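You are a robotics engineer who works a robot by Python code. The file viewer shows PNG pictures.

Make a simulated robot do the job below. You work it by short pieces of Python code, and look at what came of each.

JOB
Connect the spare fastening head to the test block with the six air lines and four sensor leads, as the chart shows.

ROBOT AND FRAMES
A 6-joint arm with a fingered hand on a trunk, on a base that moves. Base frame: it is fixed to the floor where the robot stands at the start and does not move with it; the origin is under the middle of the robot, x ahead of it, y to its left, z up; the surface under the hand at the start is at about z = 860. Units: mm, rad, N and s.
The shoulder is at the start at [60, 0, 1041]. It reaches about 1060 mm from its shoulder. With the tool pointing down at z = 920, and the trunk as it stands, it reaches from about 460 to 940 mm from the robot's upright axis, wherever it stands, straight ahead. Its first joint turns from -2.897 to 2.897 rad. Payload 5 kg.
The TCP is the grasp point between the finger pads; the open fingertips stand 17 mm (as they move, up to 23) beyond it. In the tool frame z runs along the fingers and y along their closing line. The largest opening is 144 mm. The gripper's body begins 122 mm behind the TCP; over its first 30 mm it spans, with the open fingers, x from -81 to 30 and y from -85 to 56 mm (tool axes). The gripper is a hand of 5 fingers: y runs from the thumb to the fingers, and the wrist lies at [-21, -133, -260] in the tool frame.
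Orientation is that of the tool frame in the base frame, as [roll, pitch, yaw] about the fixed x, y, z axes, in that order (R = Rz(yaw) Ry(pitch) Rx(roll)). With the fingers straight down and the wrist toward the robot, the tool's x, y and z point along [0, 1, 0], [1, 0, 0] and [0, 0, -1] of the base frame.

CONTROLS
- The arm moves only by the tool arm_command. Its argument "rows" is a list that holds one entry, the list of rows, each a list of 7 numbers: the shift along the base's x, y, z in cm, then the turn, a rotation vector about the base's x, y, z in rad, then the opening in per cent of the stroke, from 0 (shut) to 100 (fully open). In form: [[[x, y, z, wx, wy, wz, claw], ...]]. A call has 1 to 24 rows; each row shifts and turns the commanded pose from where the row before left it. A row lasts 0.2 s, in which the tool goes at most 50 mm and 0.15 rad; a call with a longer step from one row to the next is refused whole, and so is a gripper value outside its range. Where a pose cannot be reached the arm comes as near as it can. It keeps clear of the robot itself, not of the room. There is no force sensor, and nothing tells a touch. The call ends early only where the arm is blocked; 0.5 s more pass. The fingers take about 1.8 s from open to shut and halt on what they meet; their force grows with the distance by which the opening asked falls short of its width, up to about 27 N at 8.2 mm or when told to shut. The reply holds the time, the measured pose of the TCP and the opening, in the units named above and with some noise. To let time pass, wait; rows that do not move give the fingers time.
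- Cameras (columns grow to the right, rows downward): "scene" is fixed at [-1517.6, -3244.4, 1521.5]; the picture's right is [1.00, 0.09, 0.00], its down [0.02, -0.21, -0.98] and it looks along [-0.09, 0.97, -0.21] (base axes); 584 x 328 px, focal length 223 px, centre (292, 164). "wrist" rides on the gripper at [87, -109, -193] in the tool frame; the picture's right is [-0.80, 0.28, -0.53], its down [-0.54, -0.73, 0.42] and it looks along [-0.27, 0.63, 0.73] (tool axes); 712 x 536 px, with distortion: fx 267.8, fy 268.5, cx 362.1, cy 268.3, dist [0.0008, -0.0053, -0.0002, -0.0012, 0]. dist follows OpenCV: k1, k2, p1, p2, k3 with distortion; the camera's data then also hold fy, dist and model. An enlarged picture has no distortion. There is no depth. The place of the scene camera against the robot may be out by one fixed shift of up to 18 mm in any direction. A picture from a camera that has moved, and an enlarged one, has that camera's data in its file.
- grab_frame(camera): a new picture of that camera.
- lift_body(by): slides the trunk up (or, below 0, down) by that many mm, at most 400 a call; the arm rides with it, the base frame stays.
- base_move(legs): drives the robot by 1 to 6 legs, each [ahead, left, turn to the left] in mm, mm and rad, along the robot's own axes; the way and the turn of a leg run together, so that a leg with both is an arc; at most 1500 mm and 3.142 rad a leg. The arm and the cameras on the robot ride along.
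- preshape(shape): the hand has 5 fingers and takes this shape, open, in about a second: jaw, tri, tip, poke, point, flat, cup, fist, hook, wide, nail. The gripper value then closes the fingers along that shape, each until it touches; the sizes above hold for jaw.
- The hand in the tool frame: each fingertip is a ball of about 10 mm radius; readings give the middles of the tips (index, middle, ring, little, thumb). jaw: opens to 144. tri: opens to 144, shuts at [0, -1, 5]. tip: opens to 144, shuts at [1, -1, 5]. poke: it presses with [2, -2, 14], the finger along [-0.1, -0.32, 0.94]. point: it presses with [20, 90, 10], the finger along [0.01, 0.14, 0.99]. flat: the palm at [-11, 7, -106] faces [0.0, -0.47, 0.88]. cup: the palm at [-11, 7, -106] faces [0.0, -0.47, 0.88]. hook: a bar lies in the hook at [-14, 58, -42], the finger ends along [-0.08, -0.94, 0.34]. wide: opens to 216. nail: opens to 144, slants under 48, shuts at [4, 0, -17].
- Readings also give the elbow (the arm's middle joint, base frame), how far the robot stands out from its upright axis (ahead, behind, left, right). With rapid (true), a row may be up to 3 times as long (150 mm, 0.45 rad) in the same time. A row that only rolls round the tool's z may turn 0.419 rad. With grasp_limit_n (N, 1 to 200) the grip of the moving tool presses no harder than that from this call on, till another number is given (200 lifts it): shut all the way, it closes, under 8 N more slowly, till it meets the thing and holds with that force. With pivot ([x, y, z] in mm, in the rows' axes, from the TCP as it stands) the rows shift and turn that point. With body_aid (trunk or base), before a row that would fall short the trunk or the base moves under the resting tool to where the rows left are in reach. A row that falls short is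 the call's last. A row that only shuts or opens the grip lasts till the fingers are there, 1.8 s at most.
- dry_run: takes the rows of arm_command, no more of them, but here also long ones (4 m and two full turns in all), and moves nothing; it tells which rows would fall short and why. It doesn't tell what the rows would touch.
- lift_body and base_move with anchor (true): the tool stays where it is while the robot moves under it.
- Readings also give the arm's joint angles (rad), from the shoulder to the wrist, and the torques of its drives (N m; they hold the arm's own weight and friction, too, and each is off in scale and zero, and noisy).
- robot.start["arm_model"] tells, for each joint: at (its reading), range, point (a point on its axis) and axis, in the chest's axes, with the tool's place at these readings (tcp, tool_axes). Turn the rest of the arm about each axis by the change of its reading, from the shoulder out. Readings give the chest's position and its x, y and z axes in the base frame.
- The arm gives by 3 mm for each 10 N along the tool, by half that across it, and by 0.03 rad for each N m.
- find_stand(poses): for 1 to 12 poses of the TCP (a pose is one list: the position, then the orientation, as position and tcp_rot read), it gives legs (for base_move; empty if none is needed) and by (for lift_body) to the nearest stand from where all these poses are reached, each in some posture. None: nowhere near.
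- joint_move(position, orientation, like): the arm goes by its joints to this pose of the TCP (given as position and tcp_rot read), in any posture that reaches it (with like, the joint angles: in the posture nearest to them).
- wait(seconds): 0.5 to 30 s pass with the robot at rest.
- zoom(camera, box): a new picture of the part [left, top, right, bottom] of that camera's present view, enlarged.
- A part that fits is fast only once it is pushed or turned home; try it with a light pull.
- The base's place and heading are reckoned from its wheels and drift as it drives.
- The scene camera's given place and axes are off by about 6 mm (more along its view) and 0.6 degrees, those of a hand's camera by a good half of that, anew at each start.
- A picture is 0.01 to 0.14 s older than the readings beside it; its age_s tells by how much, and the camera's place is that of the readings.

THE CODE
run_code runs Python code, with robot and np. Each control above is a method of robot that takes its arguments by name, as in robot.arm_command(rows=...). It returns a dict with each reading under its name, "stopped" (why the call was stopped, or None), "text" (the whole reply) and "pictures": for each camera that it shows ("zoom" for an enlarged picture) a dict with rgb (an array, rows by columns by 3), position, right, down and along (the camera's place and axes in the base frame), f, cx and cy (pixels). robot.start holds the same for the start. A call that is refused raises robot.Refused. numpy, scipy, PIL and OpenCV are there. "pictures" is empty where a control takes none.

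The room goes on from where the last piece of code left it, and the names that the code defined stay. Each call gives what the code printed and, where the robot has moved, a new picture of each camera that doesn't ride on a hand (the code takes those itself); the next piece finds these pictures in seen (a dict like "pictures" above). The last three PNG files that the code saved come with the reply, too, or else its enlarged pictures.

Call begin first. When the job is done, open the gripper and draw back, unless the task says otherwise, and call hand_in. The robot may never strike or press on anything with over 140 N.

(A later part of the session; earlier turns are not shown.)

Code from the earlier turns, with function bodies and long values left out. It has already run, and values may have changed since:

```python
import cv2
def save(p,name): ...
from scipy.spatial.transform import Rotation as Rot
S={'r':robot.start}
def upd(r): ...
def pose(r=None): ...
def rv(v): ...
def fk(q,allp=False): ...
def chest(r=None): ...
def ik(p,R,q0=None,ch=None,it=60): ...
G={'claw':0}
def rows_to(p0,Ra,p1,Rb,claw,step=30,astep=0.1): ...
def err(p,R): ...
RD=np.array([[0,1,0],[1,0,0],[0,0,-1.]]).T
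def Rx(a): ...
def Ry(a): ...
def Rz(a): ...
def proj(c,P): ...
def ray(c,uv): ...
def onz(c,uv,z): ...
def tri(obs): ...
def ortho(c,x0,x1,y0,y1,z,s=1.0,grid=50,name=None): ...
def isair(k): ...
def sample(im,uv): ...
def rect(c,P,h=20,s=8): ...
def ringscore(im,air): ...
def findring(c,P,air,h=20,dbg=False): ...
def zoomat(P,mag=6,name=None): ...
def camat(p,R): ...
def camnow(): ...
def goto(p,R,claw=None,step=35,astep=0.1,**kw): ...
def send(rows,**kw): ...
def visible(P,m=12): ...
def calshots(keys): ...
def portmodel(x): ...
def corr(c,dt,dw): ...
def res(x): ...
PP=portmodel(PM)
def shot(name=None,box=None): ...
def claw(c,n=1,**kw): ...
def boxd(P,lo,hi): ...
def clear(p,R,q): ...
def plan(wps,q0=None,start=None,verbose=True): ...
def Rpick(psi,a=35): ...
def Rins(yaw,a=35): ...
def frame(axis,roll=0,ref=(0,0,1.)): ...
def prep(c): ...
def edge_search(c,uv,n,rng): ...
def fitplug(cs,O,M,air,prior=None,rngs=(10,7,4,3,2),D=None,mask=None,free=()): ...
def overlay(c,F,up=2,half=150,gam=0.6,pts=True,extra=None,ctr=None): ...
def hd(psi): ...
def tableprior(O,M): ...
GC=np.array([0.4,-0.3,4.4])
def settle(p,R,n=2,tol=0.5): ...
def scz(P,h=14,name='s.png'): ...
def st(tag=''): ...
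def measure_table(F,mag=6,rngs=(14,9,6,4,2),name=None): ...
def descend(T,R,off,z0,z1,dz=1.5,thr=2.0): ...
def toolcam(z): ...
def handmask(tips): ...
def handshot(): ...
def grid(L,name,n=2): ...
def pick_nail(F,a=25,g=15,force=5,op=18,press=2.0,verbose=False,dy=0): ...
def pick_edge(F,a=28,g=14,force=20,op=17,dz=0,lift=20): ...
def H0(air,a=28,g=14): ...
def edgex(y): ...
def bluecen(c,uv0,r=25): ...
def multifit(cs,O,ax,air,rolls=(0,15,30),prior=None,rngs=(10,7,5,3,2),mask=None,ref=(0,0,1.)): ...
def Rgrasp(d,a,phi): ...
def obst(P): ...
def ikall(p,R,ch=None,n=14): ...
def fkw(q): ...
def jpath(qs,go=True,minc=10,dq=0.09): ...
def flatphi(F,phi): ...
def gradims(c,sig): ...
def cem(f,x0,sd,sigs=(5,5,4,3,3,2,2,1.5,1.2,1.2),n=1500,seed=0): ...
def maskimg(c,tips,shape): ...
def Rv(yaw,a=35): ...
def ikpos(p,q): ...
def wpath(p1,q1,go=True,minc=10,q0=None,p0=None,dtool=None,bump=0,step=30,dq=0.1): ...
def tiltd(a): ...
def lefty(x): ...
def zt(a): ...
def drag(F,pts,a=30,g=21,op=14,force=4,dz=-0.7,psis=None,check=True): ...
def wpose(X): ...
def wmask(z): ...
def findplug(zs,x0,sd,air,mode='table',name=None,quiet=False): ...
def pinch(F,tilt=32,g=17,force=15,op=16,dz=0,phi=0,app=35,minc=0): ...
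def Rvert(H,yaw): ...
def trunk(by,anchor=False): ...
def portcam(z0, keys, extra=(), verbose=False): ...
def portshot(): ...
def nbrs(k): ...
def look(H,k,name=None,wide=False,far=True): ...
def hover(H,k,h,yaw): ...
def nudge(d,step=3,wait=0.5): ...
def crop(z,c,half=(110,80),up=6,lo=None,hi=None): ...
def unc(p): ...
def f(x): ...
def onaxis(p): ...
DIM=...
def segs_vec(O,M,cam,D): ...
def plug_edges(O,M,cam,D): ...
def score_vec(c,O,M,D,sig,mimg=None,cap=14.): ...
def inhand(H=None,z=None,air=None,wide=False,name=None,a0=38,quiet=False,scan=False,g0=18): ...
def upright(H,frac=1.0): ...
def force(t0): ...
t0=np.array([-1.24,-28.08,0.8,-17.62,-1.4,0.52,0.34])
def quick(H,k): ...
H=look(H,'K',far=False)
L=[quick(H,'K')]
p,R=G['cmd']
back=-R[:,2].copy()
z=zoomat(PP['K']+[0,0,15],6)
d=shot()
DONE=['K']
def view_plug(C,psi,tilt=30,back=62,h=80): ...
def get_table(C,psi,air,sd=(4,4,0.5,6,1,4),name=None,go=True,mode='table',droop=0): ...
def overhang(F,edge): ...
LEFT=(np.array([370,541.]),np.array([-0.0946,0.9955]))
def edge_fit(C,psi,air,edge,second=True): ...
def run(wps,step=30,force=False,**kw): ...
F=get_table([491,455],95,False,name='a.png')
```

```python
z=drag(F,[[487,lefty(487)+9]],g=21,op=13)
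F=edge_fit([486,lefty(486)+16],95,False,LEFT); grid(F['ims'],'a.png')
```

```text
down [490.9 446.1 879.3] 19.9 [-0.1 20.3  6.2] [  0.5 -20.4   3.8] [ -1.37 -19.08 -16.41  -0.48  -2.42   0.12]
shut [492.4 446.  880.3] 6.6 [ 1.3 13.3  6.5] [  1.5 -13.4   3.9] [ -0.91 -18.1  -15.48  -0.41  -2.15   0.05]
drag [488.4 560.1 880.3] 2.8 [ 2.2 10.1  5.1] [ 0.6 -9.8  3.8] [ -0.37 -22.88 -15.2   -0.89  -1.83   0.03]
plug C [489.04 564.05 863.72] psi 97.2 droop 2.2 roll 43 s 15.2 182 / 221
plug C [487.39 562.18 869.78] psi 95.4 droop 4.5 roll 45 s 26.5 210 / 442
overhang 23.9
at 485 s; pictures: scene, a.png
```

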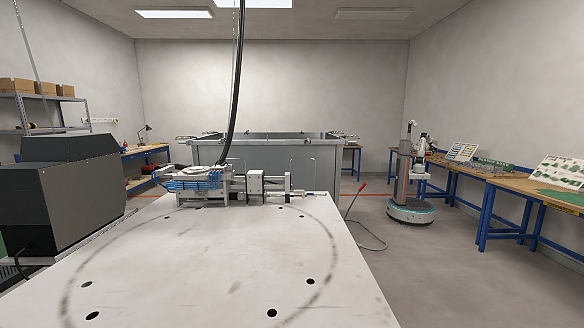

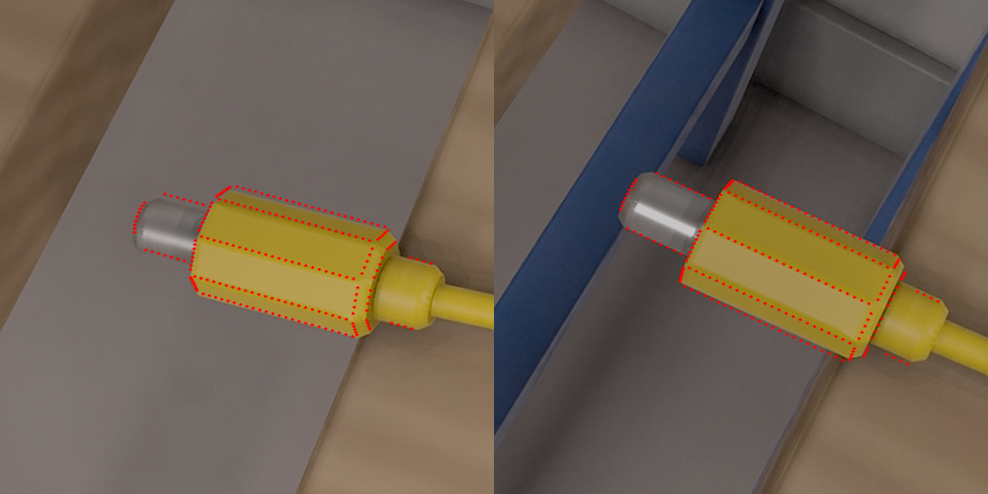

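```python
EDGE=[LEFT]
def findplug(zs,x0,sd,air,mode='table',name=None,quiet=False):
    zs=zs if isinstance(zs,list) else [zs]; D=DIM[air]; ms=[wmask(z) for z in zs]
    def pri(O,M):
        if mode=='table': return np.stack([(O[...,2]-867)/0.4,M[...,2,2]/0.02,np.sin(4*np.arctan2(M[...,2,0],M[...,2,1]))/4/0.08],-1)
        if mode=='edge':
            P0,n=EDGE[0]; d=M[...,:,2]; s=((O[...,:2]-P0)@n)/np.maximum(d[...,:2]@n,0.2); s=np.clip(s,0,80)
            r=np.interp(s,[24.5,27,33,36],[7,4.6,4.6,3.0 if air else 2.5]); return np.stack([(O[...,2]-s*d[...,2]-860-r)/0.5],-1)
        return np.zeros(O.shape[:-1]+(1,))
    def f(X,sg):
        O,M=wpose(X); return sum(score_vec(z,O,M,D,sg,m) for z,m in zip(zs,ms))-0.15*np.minimum((pri(O,M)**2).sum(-1),60)
    x,s=cem(f,x0,sd,sigs=(7,6,5,4,3,3,2,2,1.5,1.2),n=1000); O,M=wpose(x)
    def mk(c_,uv,W): return cv2.remap(ms[[id(z) for z in zs].index(id(c_))],uv[:,0:1].astype(np.float32),uv[:,1:2].astype(np.float32),cv2.INTER_NEAREST)[:,0]
    F=fitplug(zs,O[0],M[0],air,lambda O,M:pri(O,M)*2,rngs=(2.5,2,1.5),mask=mk); d=F['M'][:,2]
    F['psi']=np.degrees(np.arctan2(d[1],d[0]))%360; F['droop']=-np.degrees(np.arcsin(d[2])); F['ax']=hd(F['psi']); F['C']=F['O']-14*d; F['z']=zs[-1]; F['s']=s
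    F['roll']=(np.degrees(np.arctan2(F['M'][2,0],F['M'][2,1]))+22.5)%45-22.5; F['x']=np.r_[F['C'],F['psi'],F['droop'],F['roll']]
    F['oh']=overhang(F,EDGE[0]) if mode=='edge' else 0
    if not quiet: print('plug C',F['C'],'psi %.1f droop %.1f roll %.0f s %.1f oh %.1f'%(F['psi'],F['droop'],F['roll'],s,F['oh']),F['inl'],'/',F['n'])
    F['ims']=[overlay(z,F,1.3,190) for z in zs]; F['im']=F['ims'][-1]
    if name: grid(F['ims'],name,len(zs))
    for z in zs:
        for k in [k for k in z if isinstance(k,tuple)]: del z[k]
    return F
def small(L,name='a.png',n=4,s=0.7):
    h=int(494*s); grid([cv2.resize(l,(h,h),interpolation=cv2.INTER_AREA) for l in L],name,min(n,len(L)))
def edge_grip(F,L,tilt=30,g=17.5,force=200,want=32):
    air=F['air']
    sk=abs(np.tan(np.arccos(min(1,F['ax'][:2]@EDGE[0][1])))); need=(12.5+0)/np.cos(np.arctan(sk))+17*sk
    for it in range(3):
        if F['oh']>=g+need: break
        g1=float(np.clip(F['oh']-need,8,g)); T,R=pinch(F,tilt=tilt,g=g1,force=6); dl=min(14,g+need+2.5-F['oh'])
        goto(T+dl*F['ax']+[0,0,-1],R,step=3); claw(19); goto(G['cmd'][0]+[0,0,10]-14*F['ax'],R,step=6); upd(robot.wait(seconds=0.5))
        F=findplug([zoomat(F['C']+dl*F['ax'],6)],F['x']+np.r_[dl*F['ax'][:2],-3,0,6,0],[3,3,2,6,7,14],air,'edge'); L.append(F['im'])
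        if F['s']<5: raise RuntimeError('poor fit')
    tl=tilt-max(0,865-F['C'][2])*0.5
    T,R=pinch(F,tilt=tl,g=g,force=force)
    goto(T+[0,0,45],R,step=10); H=inhand(air=air,a0=tl+F['droop'],g0=g); L.append(H['im']); st()
    return H
F=get_table([488,563],96,False,(3,3,2,6,7,14),mode='edge',droop=6); L=[F['im']]
H=edge_grip(F,L); small(L)
```

```text
plug C [489.45 564.15 865.2 ] psi 97.1 droop 2.4 roll -2 s 15.4 oh 25.7 182 / 219
above [490.2 560.5 882.3] 24.7 [ 1.1 20.2  6.2] [ -1.1 -22.7   3.9] [ -1.32 -23.79 -16.96  -0.71  -2.18   0.1 ]
at [490.3 563.8 868.1] 24.7 [ 1.1 20.2  6.2] [ -1.1 -22.7   3.9] [ -1.33 -23.98 -16.83  -0.7   -2.11   0.08]
[ 0.4   0.88 -0.66  0.23 -0.3  -0.22]
shut [490.3 563.8 868. ] 13.3 [ 3.  14.3  5.2] [  0.2 -17.1   4. ] [ -1.09 -23.92 -16.68  -0.7   -2.2    0.06]
plug C [490.6  571.53 860.75] psi 97.2 droop 10.6 roll 6 s 12.5 oh 32.8 148 / 210
above [492.1 562.5 878.5] 22.9 [ 0.8 21.4  6.4] [ -0.3 -23.3   4. ] [ -1.19 -24.36 -16.7   -0.81  -2.15   0.12]
at [492.1 566.5 865.1] 22.9 [ 0.8 21.4  6.4] [ -0.3 -23.3   4. ] [ -1.15 -24.7  -16.77  -0.74  -2.06   0.08]
[ 0.47  0.73  0.    0.1  -0.12  0.28]
shut [492.1 566.5 865.1] 10.0 [ 1.5 12.6  4.9] [ -1.3 -15.7   3.7] [ -1.18 -24.56 -16.82  -0.71  -2.13   0.08]
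hand tip [21.1  -3.49 18.38] tilt 40.1 skew -5.2 grip -14.1 off [ 1.8   0.32 -2.09] pri [ 0.53 -0.38 -0.14] 120 / 221 40:8.6 40:8.5 40:8.5
 [491.4 567.  910.8] 9.9 [ 1.5 12.6  4.9] [ -1.3 -15.7   3.7] [ -0.95 -24.03 -17.27  -0.7   -2.34   0.04]
at 504 s; pictures: scene, a.png
```

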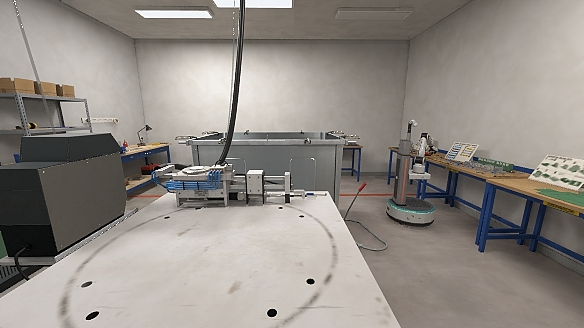

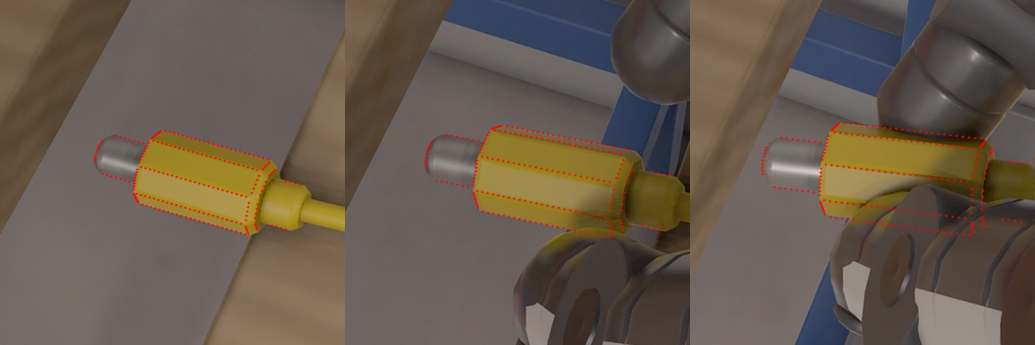

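```python
def carry(H,k,land,yaw=-3,x0=None,hang=445):
    p=pose()[0]; x=p[0] if x0 is None else x0; R1=Rpick(95,15)
    run([([x,450,1050],R1),([x,280,1150],R1)],step=30)
    trunk(1060-chest()[0][2])
    z=860+hang
    run([([(x+land[0])/2+10,100,z+50],Rpick(95,5)),([land[0]+10,land[1]+40,z+40],Rpick(95,-5))],step=30); upd(robot.wait(seconds=1.0))
    run([([land[0],land[1]+30,z-5],Rpick(95,-15))],step=15)
    lay(H,k,land,yaw)
def lay(H,k,land,yaw=-3):
    P=PP[k]; a=np.array([land[0],land[1]+30]); b=P[:2]
    run([(np.r_[a+(b-a)*0.17,1250],Rpick(92,-25)),(np.r_[a+(b-a)*0.42,1190],Rpick(88,-35))],step=15)
    trunk(910-chest()[0][2],True)
    Ri=Rvert(H,yaw)
    run([(np.r_[a+(b-a)*0.85,1070],Ri),(P+[0,0,65],Ri)],step=15); upd(robot.wait(seconds=0.5))
def align(H,k,yaw,L):
    H=inhand(H,wide=True); hover(H,k,14,yaw); H=look(H,k,far=False)
    if np.hypot(*H['d'][:2])>np.radians(3.5): hover(H,k,9,yaw); H=look(H,k)
    for it in range(4):
        e=H['e']
        nudge([-e[0],-e[1],max(0,3.5-e[2])],wait=0); nudge([0,0,min(0,3.5-e[2])]); H=look(H,k,far=(it==0)); e=H['e']
        if abs(e@H['l'])<0.8 and abs(e@H['v'])<1.5: break
    L.append(H['im']); return H
def enter(H,k,L,dv=0):
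    e=H['e']; st('free'); t0=np.array(S['r']['joint torques'])
    nudge(np.r_[-0.8*e[:2]+dv*H['v'][:2],0],wait=0); nudge([0,0,-e[2]-3.5],step=1.5); st('in'); print('F',force(t0))
    H=look(H,k,far=False); L.append(H['im']); H['t0']=t0
    return H
carry(H,'J',[485,-325]); L=[]
H=align(H,'J',-3,L); H=enter(H,'J',L); small(L,s=1.0); scz([620,-400,930],16,'s.png');
```

```text
chest [0.5, 0.5, 1059.3] [ 490.9  282.4 1299.6]
chest [0.9, -0.3, 907.6] [ 593.1 -329.8 1188.8]
hand tip [26.07 -1.93 15.3 ] tilt 32.7 skew -2.1 grip -16.1 off [ 2.34  0.1  -3.63] pri [ 0.16 -1.52  0.26] 121 / 223 33:7.1 33:7.1 32:6.7
hand tip [25.16 -2.8  16.1 ] tilt 32.1 skew -5.1 grip -16.6 off [ 1.63  0.03 -2.59] pri [ 0.04 -1.48  0.32] 130 / 223 32:10.3 31:10.3 31:10.3
rings [('J', np.float64(0.64)), ('H', np.float64(0.76))] dx [-0.33  0.48 -0.17] [-0.06 -0.03 -0.01] res 0.17837137329238076
tip-port [-0.53 -1.27 13.84] depth 0.93 lat -1.02 lean [-2.8   1.03]
hand tip [25.02 -2.31 16.79] tilt 31.9 skew -5.1 grip -16.8 off [ 1.23  0.52 -1.89] pri [ 0.87 -1.47  0.22] 115 / 223 32:9.5 32:9.5 31:9.4
rings [('J', np.float64(0.71)), ('H', np.float64(0.78)), ('F', np.float64(1.0))] dx [-0.77  0.01 -0.59] [-0.    0.02 -0.05] res 0.25392596466586237
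tip-port [-0.2  -0.04  3.47] depth -0.05 lat -0.20 lean [-2.88  1.37]
free [ 742.5 -373.7  944. ] 9.1 [ 0.7 13.5  4.5] [ -0.4 -14.2   3.5] [ -1.22 -28.32 -17.37  -1.63  -0.42   0.35]
in [ 742.  -375.2  936.6] 9.2 [ 0.7 13.5  4.5] [ -1.5 -13.9   3.3] [ -0.81 -26.3  -15.63  -1.24  -0.17   0.4 ]
F [0.75 0.19 2.69]
hand tip [24.08 -2.12 16.86] tilt 32.7 skew -4.9 grip -16.6 off [ 1.29  0.42 -1.94] pri [ 0.71 -0.53  0.57] 102 / 223 33:8.3 33:8.3 34:7.8
rings [('J', np.float64(0.6)), ('H', np.float64(0.65))] dx [ 0.   -0.32  0.03] [ 0.03 -0.    0.01] res 0.12111380650316261
tip-port [ 0.77 -1.12 -2.1 ] depth 1.34 lat 0.23 lean [-2.56  0.45]
at 537 s; pictures: scene, a.png, s.png
```

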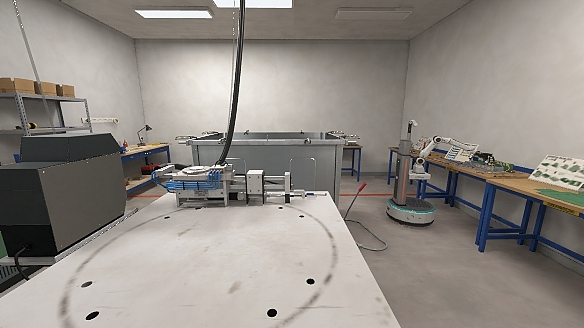

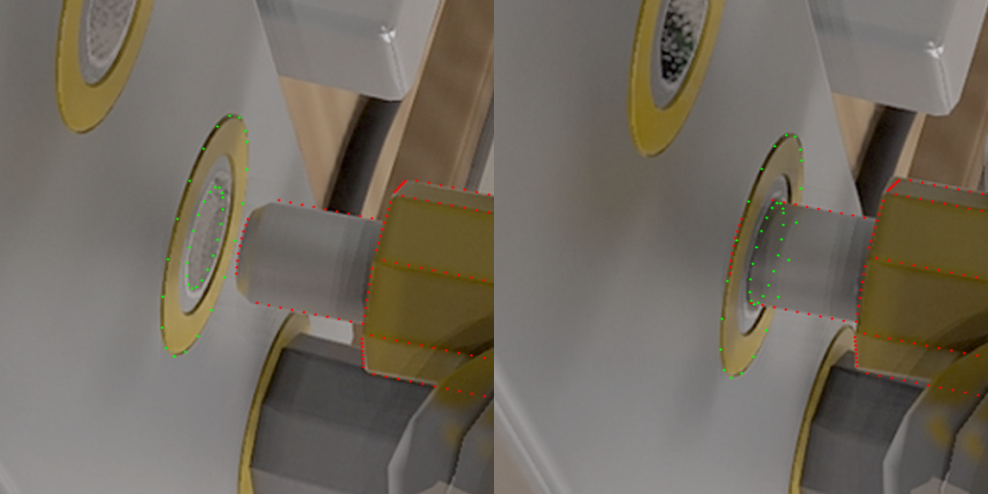

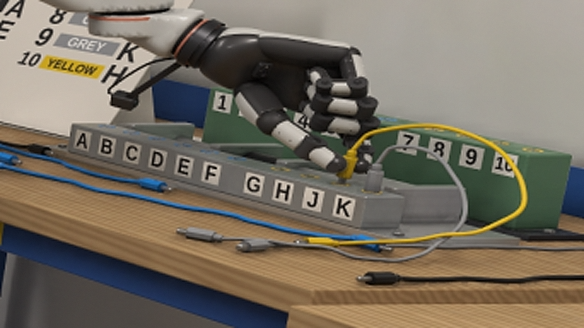

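```python
def push(H,k,L,fmax=13,nmax=12):
    t0=H['t0']; Lp=DIM[H['air']]['Lp']
    if np.hypot(*H['d'][:2])>np.radians(2): upright(H,0.8)
    z0=pose()[0][2]; rem=Lp+H['e'][2]; log=[]
    for i in range(nmax):
        nudge([0,0,-3],step=1.5); f_=force(t0); dz=z0-pose()[0][2]; log.append('%.1f:%.1f'%(dz,f_[2]))
        if (f_[2]>fmax and dz>rem-0.5) or f_[2]>fmax+7: break
    print('rem %.1f'%rem,' '.join(log),'F',f_); st('pushed'); L.append(quick(H,k)); return dz-rem
def pulltest(H,k,L,f=3.0):
    t0=H['t0']; fz=force(t0)[2]; nudge([0,0,max(0,fz-1)/1.5],step=3); log=[]
    for i in range(5):
        fz=force(t0)[2]; log.append('%.1f:%.1f'%(pose()[0][2],fz))
        if fz<-f: break
        nudge([0,0,1.5],step=3)
    print('pull',' '.join(log)); L.append(quick(H,k)); nudge([0,0,-2.5],step=3)
def letgo(k,L):
    claw(18,grasp_limit_n=200); p,R=G['cmd']; back=-R[:,2].copy(); goto(p+back*25,R,step=8); goto(p+back*70+[0,0,30],R,step=15); upd(robot.wait(seconds=0.5))
    z=zoomat(PP[k]+[0,0,12],6); L.append((255*(z['rgb'][:,86:625]/255.)**0.6).astype(np.uint8)); DONE.append(k)
L=[]; ex=push(H,'J',L)
if ex>-0.5: pulltest(H,'J',L); letgo('J',L)
small(L)
```

```text
rem 9.0 0.9:3.8 1.4:6.6 2.7:9.8 4.7:12.7 4.8:16.1 7.8:15.1 9.4:17.6 F [ 1.1   0.37 17.6 ]
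pushed [ 741.9 -372.7  927.5] 9.7 [ 1.  14.3  5.5] [ -6.4 -12.6   2. ] [ -0.57 -14.99  -6.96   0.93  -0.03   0.94]
pull 928.1:2.7 928.2:0.5 928.9:-1.6 929.0:-4.3
at 557 s; pictures: scene, a.png
```

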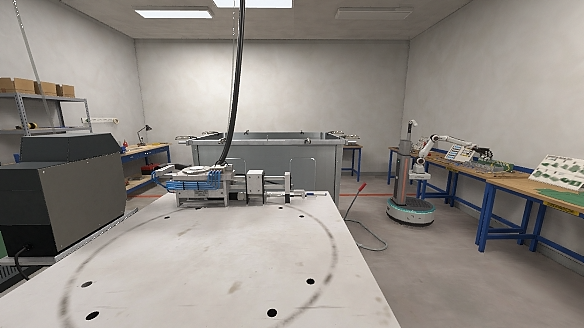

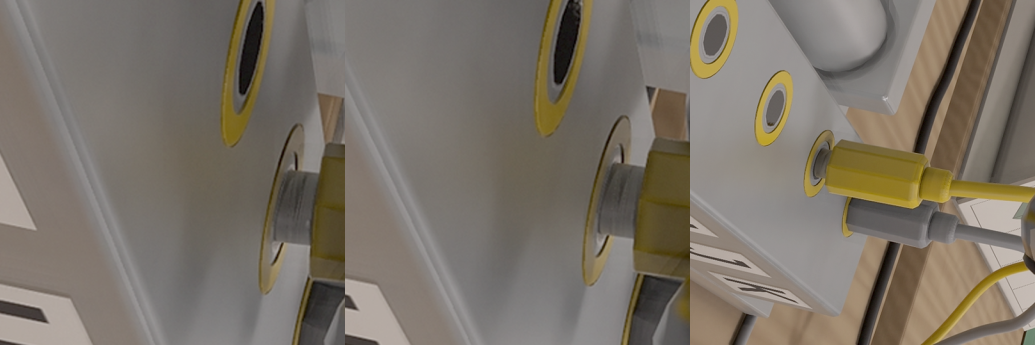

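```python
DONE.remove('J')
def seat(k,z=None,h0=3,quiet=False):
    z=z or zoomat(PP[k]+[0,0,12],6); air=isair(k); (p,R),c,obs=portcam(z,[k]+nbrs(k)); c.pop('g',None); D=dict(DIM[air],Lp=2.6); m=wmask(z)
    def pm(X):
        X=np.atleast_2d(X); M=(Rot.from_rotvec(np.radians(np.c_[X[:,3],X[:,4],0*X[:,0]]))*Rot.from_matrix(frame([0,0,-1],0,[1,0,0]))*Rot.from_euler('z',X[:,5:6],degrees=True)).as_matrix()
        return PP[k]+np.c_[X[:,0],X[:,1],0*X[:,0]]-M[:,:,2]*X[:,2:3],M
    def f(X,sg):
        O,M=pm(X); return score_vec(c,O,M,D,sg,m)-0.2*((X[:,:2]/0.7)**2).sum(1)-0.1*((X[:,3:5]/4)**2).sum(1)-0.5*np.minimum(X[:,2]+1,0)**2
    x,s=cem(f,[0,0,h0,0,0,0],[0.5,0.5,3,3,3,14],sigs=(4,3,3,2,2,1.5,1.2,1,1),n=700); O,M=pm(x)
    F=dict(O=O[0],M=M[0],D=D,air=air,x=x,s=s,h=x[2]); F['im']=overlay(c,F,1.9,130,ctr=O[0]-8*M[0][:,2])
    if not quiet: print('seat',k,'gap %.1f'%x[2],'xy',x[:2],'lean',x[3:5],'s %.1f'%s)
    return F
def regrip(k,Fs,yaw=-3,a=42,g=20,force_=200):
    R=Rins(yaw,a); gp=Fs['O']-g*Fs['M'][:,2]; T=gp-R@GC; back=-R[:,2]
    claw(18,grasp_limit_n=force_); run([(T+back*45,R),(T+back*18,R)],step=15); upd(robot.wait(seconds=0.5))
    off=G['cmd'][0]-(T+back*18)-0.6*err(T+back*18,R)[:3]
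    goto(T+off,R,step=5); upd(robot.wait(seconds=0.5)); st('at'); t0=np.array(S['r']['joint torques']); claw(0,n=2); st('shut'); print('F',force(t0)); return t0
Fs=seat('J',h0=5); L=[Fs['im']]
t0=regrip('J',Fs)
for i in range(6):
    nudge([0,0,-3],step=1.5); f_=force(t0); st(); Fs=seat('J',portshot(),h0=max(0,Fs['h']-1)); print('F',f_); L.append(Fs['im'])
    if f_[2]>15 or (Fs['h']<0.3 and f_[2]>10): break
small(L)
```

```text
seat J gap 4.6 xy [0.12 0.06] lean [2.82 2.72] s 12.8
at [ 742.9 -373.6  937.2] 26.3 [ 0.2 22.1  6.1] [ -0.1 -23.8   3.5] [ -1.23 -28.78 -17.52  -1.32  -1.47   0.34]
shut [ 742.3 -373.9  939.2] 8.5 [ 4.5 14.4  6.2] [  1.2 -14.7   4.2] [ -3.07 -27.03 -15.79  -0.85  -1.41   0.51]
F [ 0.32 -2.85  2.35]
 [ 742.4 -373.8  939.1] 8.5 [ 4.5 14.4  6.2] [  1.2 -14.7   4.2] [ -3.36 -24.2  -13.94  -0.24  -1.03   0.62]
seat J gap 4.5 xy [ 0.52 -0.12] lean [0.92 5.6 ] s 7.0
F [-0.56 -2.81  5.99]
 [ 742.5 -373.6  938.8] 8.5 [ 4.5 14.4  6.2] [  1.2 -14.7   4.2] [ -3.39 -21.12 -11.69   0.34  -0.65   0.77]
seat J gap 4.6 xy [0.38 0.01] lean [0.83 6.03] s 7.6
F [-0.79 -2.73 10.01]
 [ 742.4 -370.7  936.8] 8.4 [ 1.  12.1  5.2] [ -0.3 -14.9   4.1] [ -2.21 -19.78 -11.33   0.33  -0.71   0.8 ]
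seat J gap 4.5 xy [0.33 0.11] lean [-0.04  5.11] s 7.7
F [-2.24 -0.23 11.69]
 [ 742.3 -370.7  936.4] 8.4 [ 0.7 14.1  5.8] [ -1.  -15.2   3.6] [ -2.83 -17.15  -9.18   0.75  -0.45   0.98]
seat J gap 4.3 xy [ 0.54 -0.08] lean [-0.41  4.82] s 7.9
F [-2.1  -1.21 15.15]
at 568 s; pictures: scene, a.png
```

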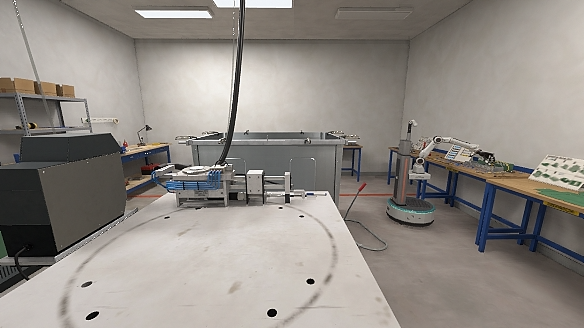

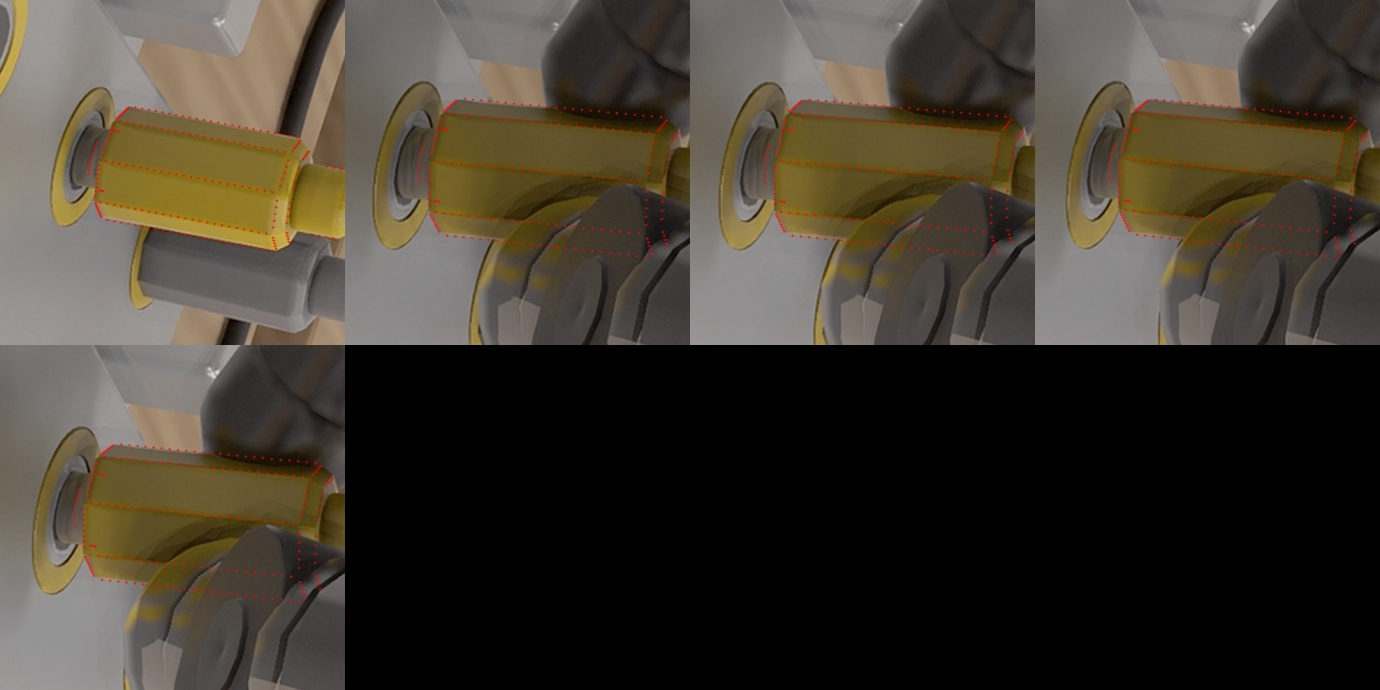

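```python
L=[]
nudge([0,0,4],wait=0)
for d_ in [[-2,0,0],[-2,0,0],[0,0,-3],[0,0,-3]]:
    nudge(d_,step=1.5); f_=force(t0); st(); Fs=seat('J',portshot(),h0=max(0,Fs['h']-1)); print('F',f_); L.append(Fs['im'])
    if f_[2]>16: break
small(L)
```

```text
[ 739.6 -372.6  935.4] 8.4 [ 0.6 13.4  5.2] [  1.  -14.7   4.5] [ -2.22 -22.15 -12.96  -0.16  -0.72   0.72]
seat J gap 3.5 xy [0.25 0.14] lean [-2.44 -1.76] s 7.3
F [-1.71 -0.51  8.62]
 [ 738.  -372.8  935.5] 8.6 [ 0.9 14.5  6.3] [  2.3 -14.3   4.3] [ -1.77 -23.19 -13.09  -0.25  -0.55   0.66]
seat J gap 1.9 xy [ 0.05 -0.37] lean [-1.37 -3.09] s 7.5
F [ 0.37 -1.    7.36]
 [ 739.7 -371.3  932.8] 8.2 [ 0.9 14.5  6.3] [  0.6 -14.    4.4] [ -1.47 -21.88 -12.03  -0.06  -0.3    0.64]
seat J gap -0.4 xy [0.23 0.09] lean [ 2.72 -4.6 ] s 6.2
F [ 0.69 -0.73  9.08]
 [ 739.3 -372.5  931.7] 8.2 [ 0.9 14.5  6.3] [  0.6 -14.    4.4] [ -1.61 -19.64 -10.04   0.4    0.03   0.75]
seat J gap -0.3 xy [0.26 0.24] lean [ 1.83 -4.15] s 6.0
F [ 1.46 -1.36 12.06]
at 574 s; pictures: scene, a.png
```

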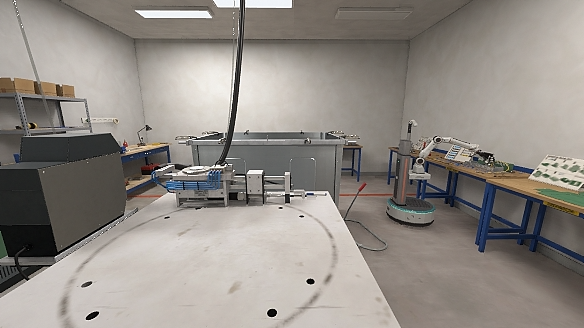

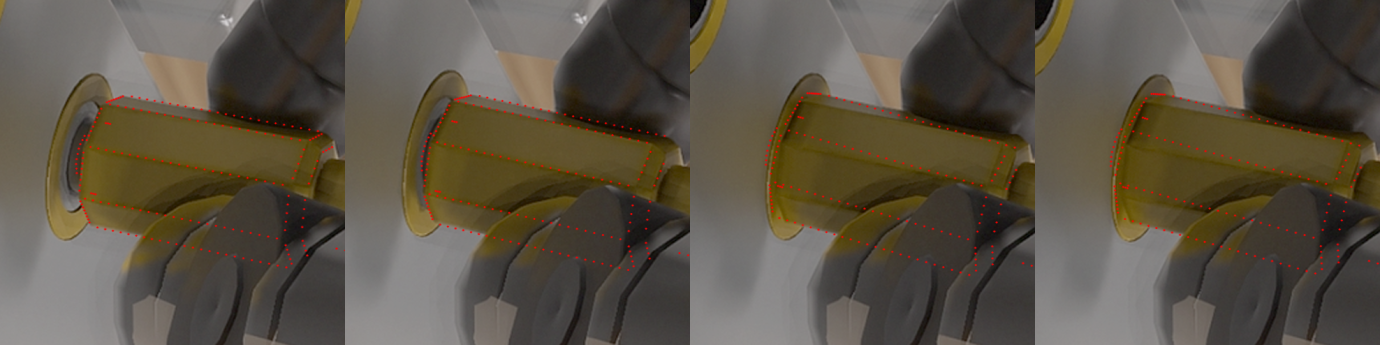

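```python
def wiggle(dz,r=1.3,turns=1,n=6,shift=(0,0)):
    pts=[np.array([r*np.cos(2*np.pi*i/n)+shift[0]*min(1,(i+1)/2),r*np.sin(2*np.pi*i/n)+shift[1]*min(1,(i+1)/2),-dz*(i+1)/(n*turns)]) for i in range(n*turns)]+[np.array([shift[0],shift[1],-dz])]
    prev=np.zeros(3); rows=[]
    for p in pts: rows.append(list(map(float,np.r_[(p-prev)/10,0,0,0,G['claw']]))); prev=p
    r_=send(rows); p,R=G['cmd']; G['cmd']=(p+prev,R); upd(robot.wait(seconds=0.5))
wiggle(1,shift=(1.5,0)); st(); print(force(t0)); Fs=seat('J',portshot(),h0=0)
L=[Fs['im']]; H['t0']=t0; pulltest(H,'J',L); letgo('J',L); Fs=seat('J',h0=0); L.append(Fs['im']); small(L,s=0.8)
```

```text
[ 740.7 -372.1  932.9] 8.6 [ 1.7 12.8  5.7] [  0.5 -14.8   4.4] [ -1.97 -18.06  -9.66   0.52  -0.44   0.84]
[-1.13 -0.47 14.02]
seat J gap -0.4 xy [ 0.4  -0.06] lean [ 0.58 -4.15] s 6.3
pull 933.1:4.2 933.4:0.7 933.6:-1.4 934.7:-8.2
seat J gap -0.2 xy [-0.03 -0.15] lean [3.23 0.56] s 12.4
at 587 s; pictures: scene, a.png
```

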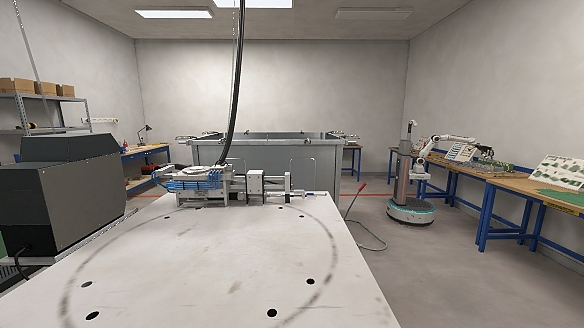

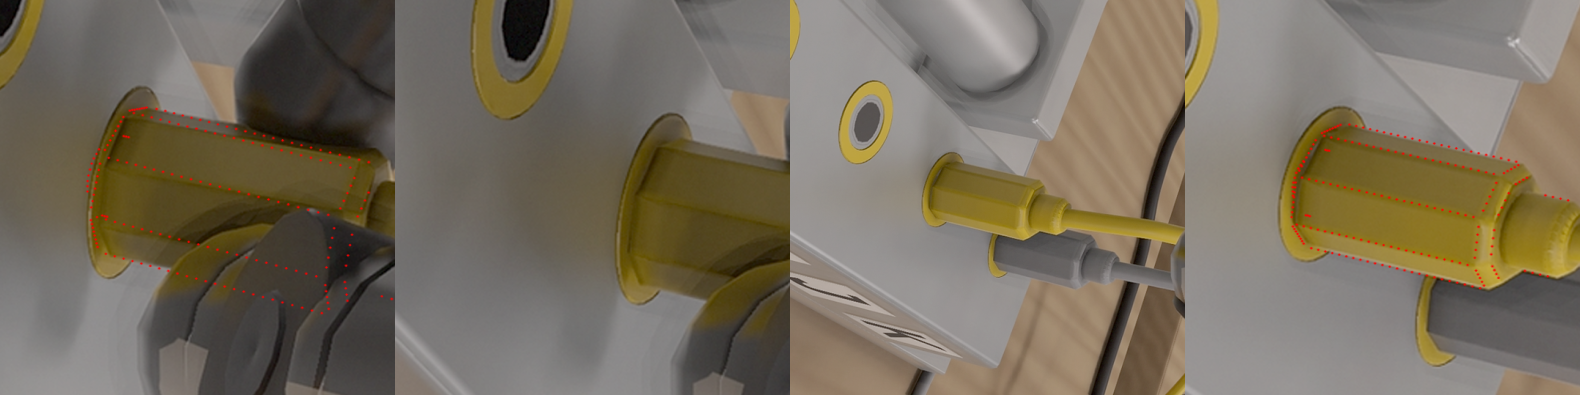

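```python
def survey(name='c.png',P=(560,-470,1090),box=(420,860,-740,-150),s=1.7):
    run([(P,Ry(10)@Rx(-10)@RD)]); upd(robot.wait(seconds=0.5)); d=shot(); ortho(d,*box,867,s,name=name); return d
run([([640,-360,1130],Rx(-15)@RD)]); trunk(60,True); d=survey(P=(540,-560,1120)); save(d,'a.png')
```

```text
chest [0.2, -0.7, 967.1] [ 640.  -359.4 1130. ]
wp [ 540. -560. 1120.] q [ 0.94  0.78  0.    0.4  -0.29  1.86 -1.52] err 23.4 jump 0.21 |j6| 1.30 lim 0.37 (235.0, 'head', 'idxmid')
Traceback (most recent call last):
  File "code71", line 4, in <module>
    run([([640,-360,1130],Rx(-15)@RD)]); trunk(60,True); d=survey(P=(540,-560,1120)); save(d,'a.png')
                                                           ~~~~~~^^^^^^^^^^^^^^^^^^^
  File "code71", line 3, in survey
    run([(P,Ry(10)@Rx(-10)@RD)]); upd(robot.wait(seconds=0.5)); d=shot(); ortho(d,*box,867,s,name=name); return d
    ~~~^^^^^^^^^^^^^^^^^^^^^^^^^
  File "code63", line 22, in run
    if not ok and not force: plan(wps); raise RuntimeError('plan not ok')
                                        ^^^^^^^^^^^^^^^^^^^^^^^^^^^^^^^^^
RuntimeError: plan not ok
at 590 s; pictures: scene
```

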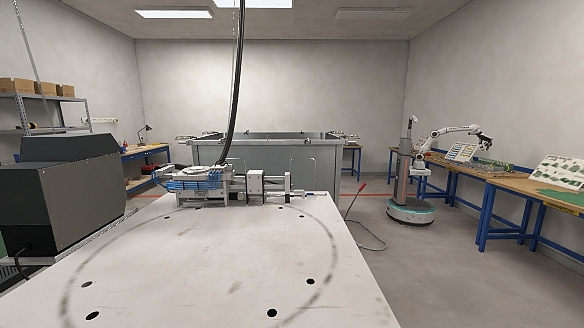

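```python
def survey(name='c.png',P=(580,-480,1150),R=Ry(15)@Rx(-42)@RD,box=(420,900,-760,-200),s=1.7):
    run([(P,R)]); upd(robot.wait(seconds=0.5)); d=shot(); ortho(d,*box,867,s,name=name); return d
d=survey(); scz([620,-470,930],16,'s.png');
```

```text
at 592 s; pictures: scene, c.png, s.png
```

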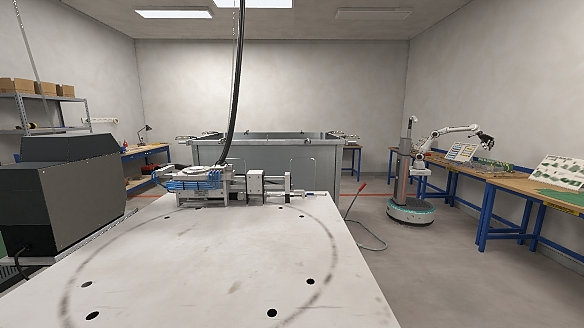

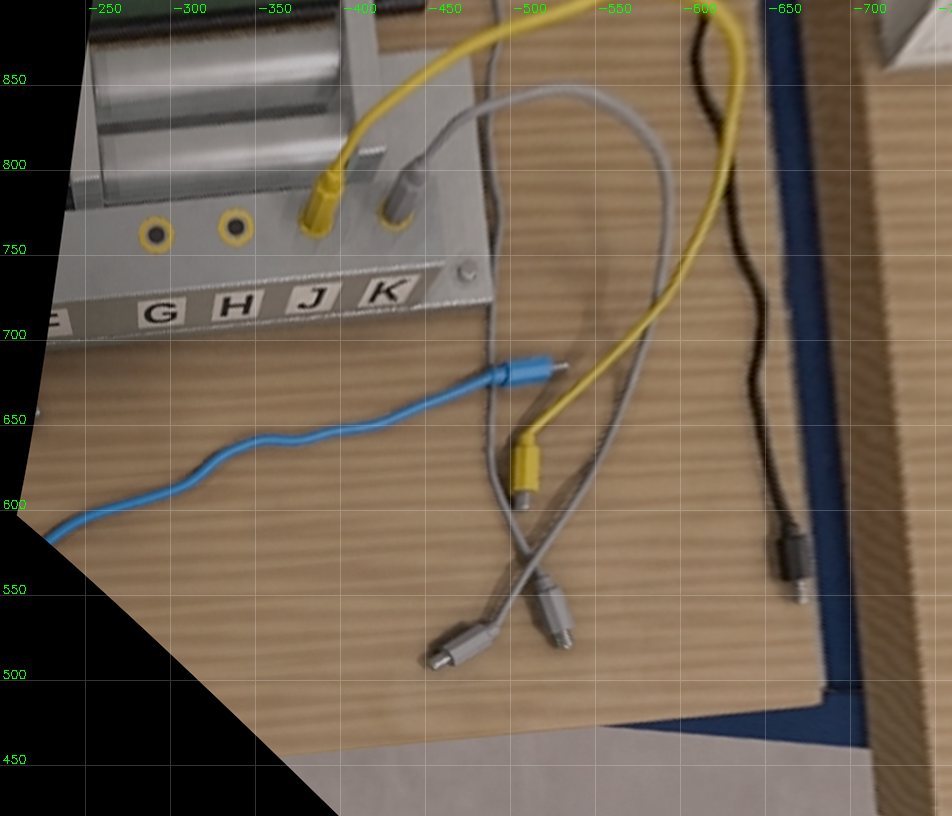

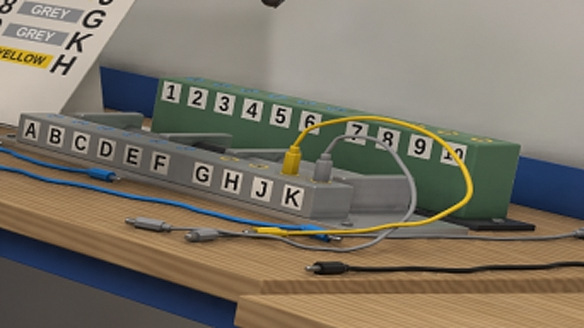

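```python
run([([560,-300,1150],Rpick(95,0))]); trunk(890-chest()[0][2])
run([([520,200,1040],Rpick(95,25))],step=40)
F=get_table([454,432],95,False); L=[F['im']]
if F['s']>10:
    z=drag(F,[[455,500],[455,lefty(455)+8]],g=21,op=13)
    F=get_table([455,lefty(455)+13],96,False,(3,3,2,6,7,14),mode='edge',droop=6); L.append(F['im'])
    H=edge_grip(F,L,g=18.5)
small(L)
```

```text
chest [-0.4, -0.5, 891.9] [ 558.6 -299.8 1071.4]
plug C [455.94 432.89 866.93] psi 94.5 droop -0.0 roll -1 s 17.2 oh 0.0 178 / 221
down [457.9 421.2 877.3] 18.5 [ 1.2 18.7  5.9] [  0.3 -21.4   4.3] [ -0.74 -14.91 -16.55  -0.43  -2.4    0.04]
shut [458.  421.  877.3] 6.3 [ 2.3 13.1  5.8] [  0.3 -16.1   3.7] [ -1.02 -14.68 -15.85  -0.48  -2.11  -0.03]
drag [456.  497.1 878.2] 5.1 [ 1.9 12.8  5.9] [  1.1 -16.4   4.6] [ -1.57 -17.92 -14.81  -0.59  -1.98  -0.04]
drag [457.2 554.7 877.3] 7.4 [1.9 9.6 5.6] [  3.  -14.4   3.1] [ -1.13 -21.05 -15.18  -1.01  -1.71   0.02]
plug C [457.24 561.28 864.78] psi 95.8 droop 3.4 roll -2 s 15.8 oh 25.9 182 / 219
above [459.  556.  881.5] 22.6 [ 0.6 22.4  5.7] [  1.1 -23.4   3.7] [ -1.21 -22.09 -16.82  -0.86  -2.1    0.1 ]
at [457.9 559.4 868.3] 22.6 [ 0.6 22.4  5.7] [  1.1 -23.4   3.7] [ -1.18 -22.43 -16.73  -0.85  -2.     0.08]
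[ 0.18 -0.1  -0.05 -0.09 -0.04  0.13]
shut [457.9 559.4 868.2] 10.1 [ 1.5 14.4  6.2] [ -0.5 -15.5   4.3] [ -1.21 -22.45 -16.81  -0.82  -2.03   0.05]
plug C [457.87 570.11 856.21] psi 92.9 droop 17.3 roll -2 s 13.6 oh 34.1 163 / 217
above [459.  559.2 876.5] 22.8 [ 0.8 20.6  6.8] [  0.1 -22.6   3.8] [ -1.33 -22.7  -16.86  -1.16  -1.75   0.04]
at [458.1 564.  860.5] 22.8 [ 0.8 20.6  6.8] [  0.1 -22.6   3.8] [ -1.34 -23.4  -16.55  -1.12  -1.72   0.07]
[-0.41  0.42 -0.85 -0.06  0.13 -0.05]
shut [458.  564.2 860.5] 9.1 [ 2.5 12.2  5.4] [  0.2 -16.2   3. ] [ -0.95 -23.46 -16.46  -1.2   -1.67   0.1 ]
hand tip [23.31 -2.43 21.29] tilt 43.8 skew -1.3 grip -16.6 off [ 1.98  0.22 -2.06] pri [ 0.37  1.4  -0.32] 115 / 219 44:11.1 44:11.1 40:10.9
 [459.6 564.  906.3] 9.1 [ 2.5 12.2  5.4] [  0.2 -16.2   3. ] [ -1.29 -22.75 -17.06  -1.09  -2.07   0.16]
at 634 s; pictures: scene, a.png
```

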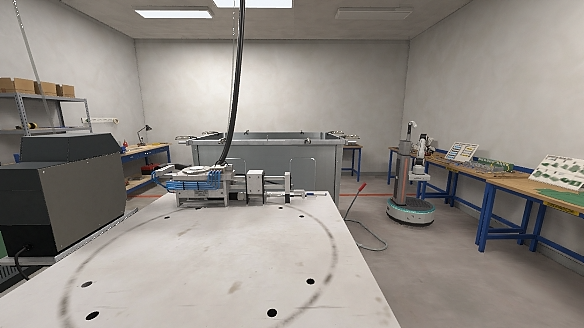

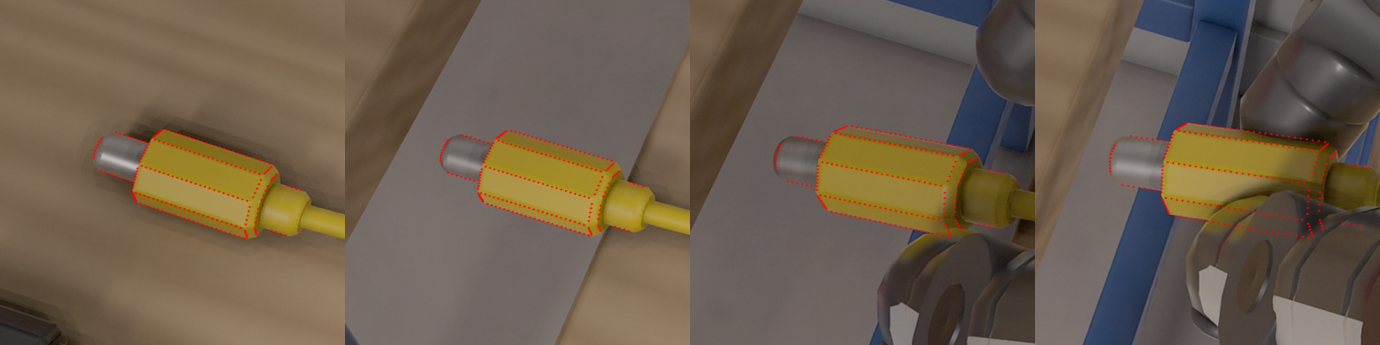

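```python
def carry(H,k,land,yaw=-3,x0=None,dy=110):
    p=pose()[0]; x=p[0] if x0 is None else x0; R1=Rpick(95,15)
    run([([x,450,1050],R1),([max(x,500),280,1150],R1)],step=30)
    trunk(1060-chest()[0][2])
    run([([(x+land[0])/2+20,100,1355],Rpick(95,5)),([land[0]+10,land[1]+dy,1340],Rpick(95,-5))],step=30)
    lay(H,k,land,yaw,dy)
def lay(H,k,land,yaw=-3,dy=110):
    P=PP[k]; a=np.array([land[0],land[1]+dy]); b=P[:2]; Ri=Rvert(H,yaw)
    run([(np.r_[a,1260],Rpick(90,-30))],step=15); trunk(910-chest()[0][2],True)
    run([(np.r_[a,1210],Ri)],step=15); upd(robot.wait(seconds=1.5))
    run([(np.r_[a,1120],Ri),(np.r_[a+(b-a)*0.3,1080],Ri),(np.r_[a+(b-a)*0.8,1030],Ri),(P+[0,0,65],Ri)],step=15); upd(robot.wait(seconds=0.5))
c_,Rc_=chest(); Ri=Rvert(H,-3)
for P in ([490,-190,1210],[490,-190,1120],[560,-230,1080]): print(ik(P,Ri,[0.2,0,0,1.8,-1.2,0.8,0],ch=(np.r_[c_[:2],910],Rc_)))
carry(H,'H',[490,-300]); scz([620,-400,930],16,'s.png'); L=[]
H=align(H,'H',-3,L); H=enter(H,'H',L); small(L,s=1.0)
```

```text
(array([ 0.04, -0.35,  0.  ,  1.65, -1.07,  1.31, -0.55]), np.float64(0.001040842538333891))
(array([ 0.04, -0.41,  0.  ,  1.93, -1.1 ,  1.12, -0.32]), np.float64(6.099325557312048e-05))
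(array([ 0.14, -0.21,  0.  ,  1.86, -1.06,  0.92, -0.23]), np.float64(9.591092143509575e-05))
chest [0.1, 1.9, 1059.5] [ 499.3  279.9 1319.3]
chest [0.0, 0.3, 911.5] [ 491.2 -188.7 1262.2]
hand tip [24.95 -2.47 20.15] tilt 38.5 skew -2.0 grip -17.0 off [ 1.1   0.07 -1.38] pri [0.11 0.72 0.29] 103 / 212 38:9.4 40:9.3 39:9.2
hand tip [24.78 -2.67 20.09] tilt 38.6 skew -2.8 grip -16.8 off [ 1.12  0.23 -1.38] pri [0.38 0.43 0.2 ] 111 / 212 39:9.8 39:9.8 39:9.7
rings [('H', np.float64(0.89)), ('G', np.float64(1.0))] dx [ 0.31 -0.06 -0.18] [-0.04  0.04 -0.  ] res 0.4732136893207828
tip-port [-0.36 -1.93 12.5 ] depth 1.58 lat -1.16 lean [-0.77 -0.06]
hand tip [24.85 -3.16 19.62] tilt 39.2 skew -3.4 grip -16.6 off [ 1.55  0.05 -1.9 ] pri [0.08 0.18 0.05] 117 / 212 39:9.1 40:9.1 39:9.0
rings [('H', np.float64(0.85)), ('G', np.float64(0.94)), ('E', np.float64(1.0)), ('F', np.float64(1.0))] dx [-0.31 -0.27 -1.06] [-0.07 -0.06  0.03] res 0.23282573162175535
tip-port [-0.42  1.58  4.25] depth -1.61 lat 0.30 lean [-1.6  -0.54]
hand tip [24.94 -3.37 19.38] tilt 39.1 skew -3.6 grip -16.5 off [ 1.69 -0.09 -2.09] pri [-0.15  0.13  0.09] 125 / 212 39:9.1 39:9.0 39:8.9
rings [('H', np.float64(0.89)), ('G', np.float64(0.99))] dx [-0.67  0.17 -0.29] [-0.04 -0.04 -0.01] res 0.302752131778578
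tip-port [-0.41 -0.47  4.24] depth 0.25 lat -0.57 lean [-1.67 -0.45]
free [ 738.2 -332.8  945.8] 9.1 [ 2.5 12.2  5.4] [  1.2 -15.3   2.7] [ -1.18 -27.21 -17.31  -1.57  -0.86   0.33]
in [ 739.1 -332.8  940.7] 9.2 [ 2.5 12.2  5.4] [  0.5 -14.9   2.6] [ -1.43 -22.56 -13.48  -0.56  -0.46   0.58]
F [ 0.6  -0.67  6.33]
hand tip [23.07 -2.24 21.57] tilt 40.9 skew -3.2 grip -16.7 off [ 0.59  0.65 -0.63] pri [1.09 0.82 0.57] 109 / 212 41:8.3 41:8.2 40:8.2
rings [('H', np.float64(0.76)), ('G', np.float64(0.94))] dx [-0.14  0.05 -0.23] [-0.04 -0.   -0.  ] res 0.40083015322718735
tip-port [ 1.81 -2.55 -0.16] depth 3.08 lat 0.54 lean [-1.22 -2.51]
at 669 s; pictures: scene, s.png, a.png
```

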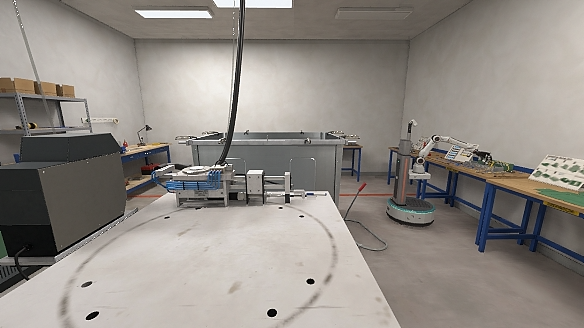

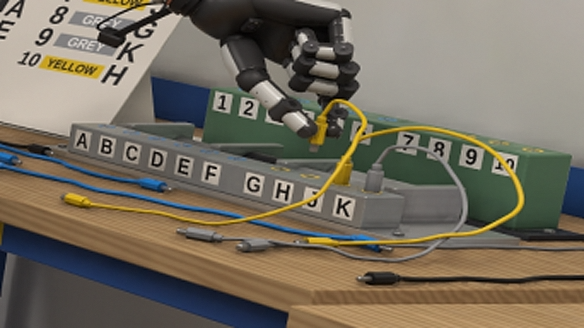

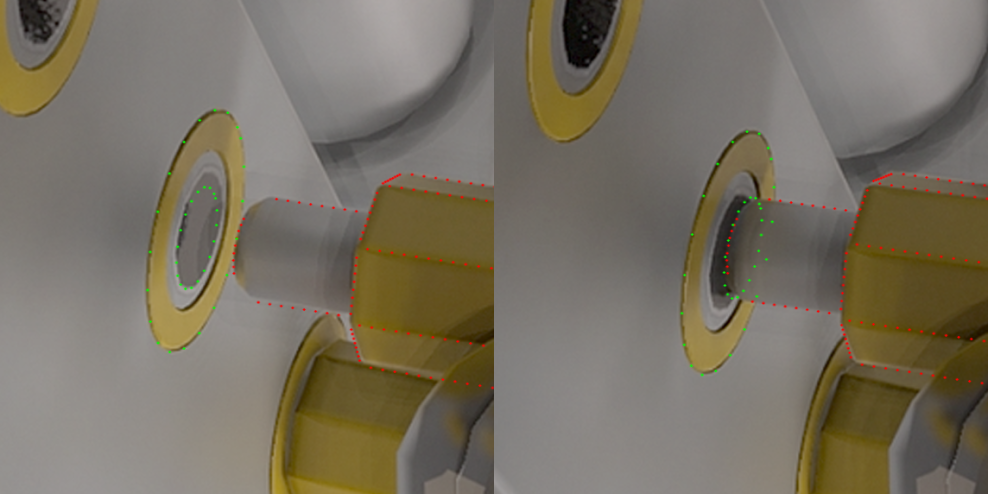

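```python
YB=0.4
def retry(H,k,L,back=None):
    e=H['e']; t0=H['t0']; fz=max(0,force(t0)[2]); up=fz/1.6+2.0
    nudge([0,0,up],step=2,wait=0); nudge(np.r_[-e[:2]*0.95,0],wait=0); nudge([0,0,-5],step=1.5); st('in'); print('F',force(t0))
    H=look(H,k,far=False); L.append(H['im']); H['t0']=t0; return H
L=[]; H=retry(H,'H',L)
Fs=seat('J',portshot(),h0=1); L.append(Fs['im']); small(L,s=1.1)
```

```text
in [ 737.8 -330.9  939.7] 9.2 [ 2.5 12.2  5.4] [  0.  -16.6   3. ] [ -1.17 -25.28 -15.58  -1.11  -0.49   0.4 ]
F [ 0.74 -0.34  2.65]
hand tip [24.46 -3.53 19.28] tilt 40.2 skew -3.2 grip -16.4 off [ 2.21 -0.19 -2.64] pri [-0.32  0.75  0.94] 106 / 212 41:8.7 41:8.7 42:8.6
rings [('H', np.float64(0.69)), ('G', np.float64(0.89))] dx [-0.31 -1.   -0.02] [ 0.08 -0.02  0.01] res 0.21903746795842446
tip-port [-1.47  2.21 -1.53] depth -2.63 lat -0.37 lean [-1.32 -1.54]
seat J gap 0.4 xy [-0.34 -0.18] lean [-1.71  0.44] s 5.2
at 672 s; pictures: scene, a.png
```

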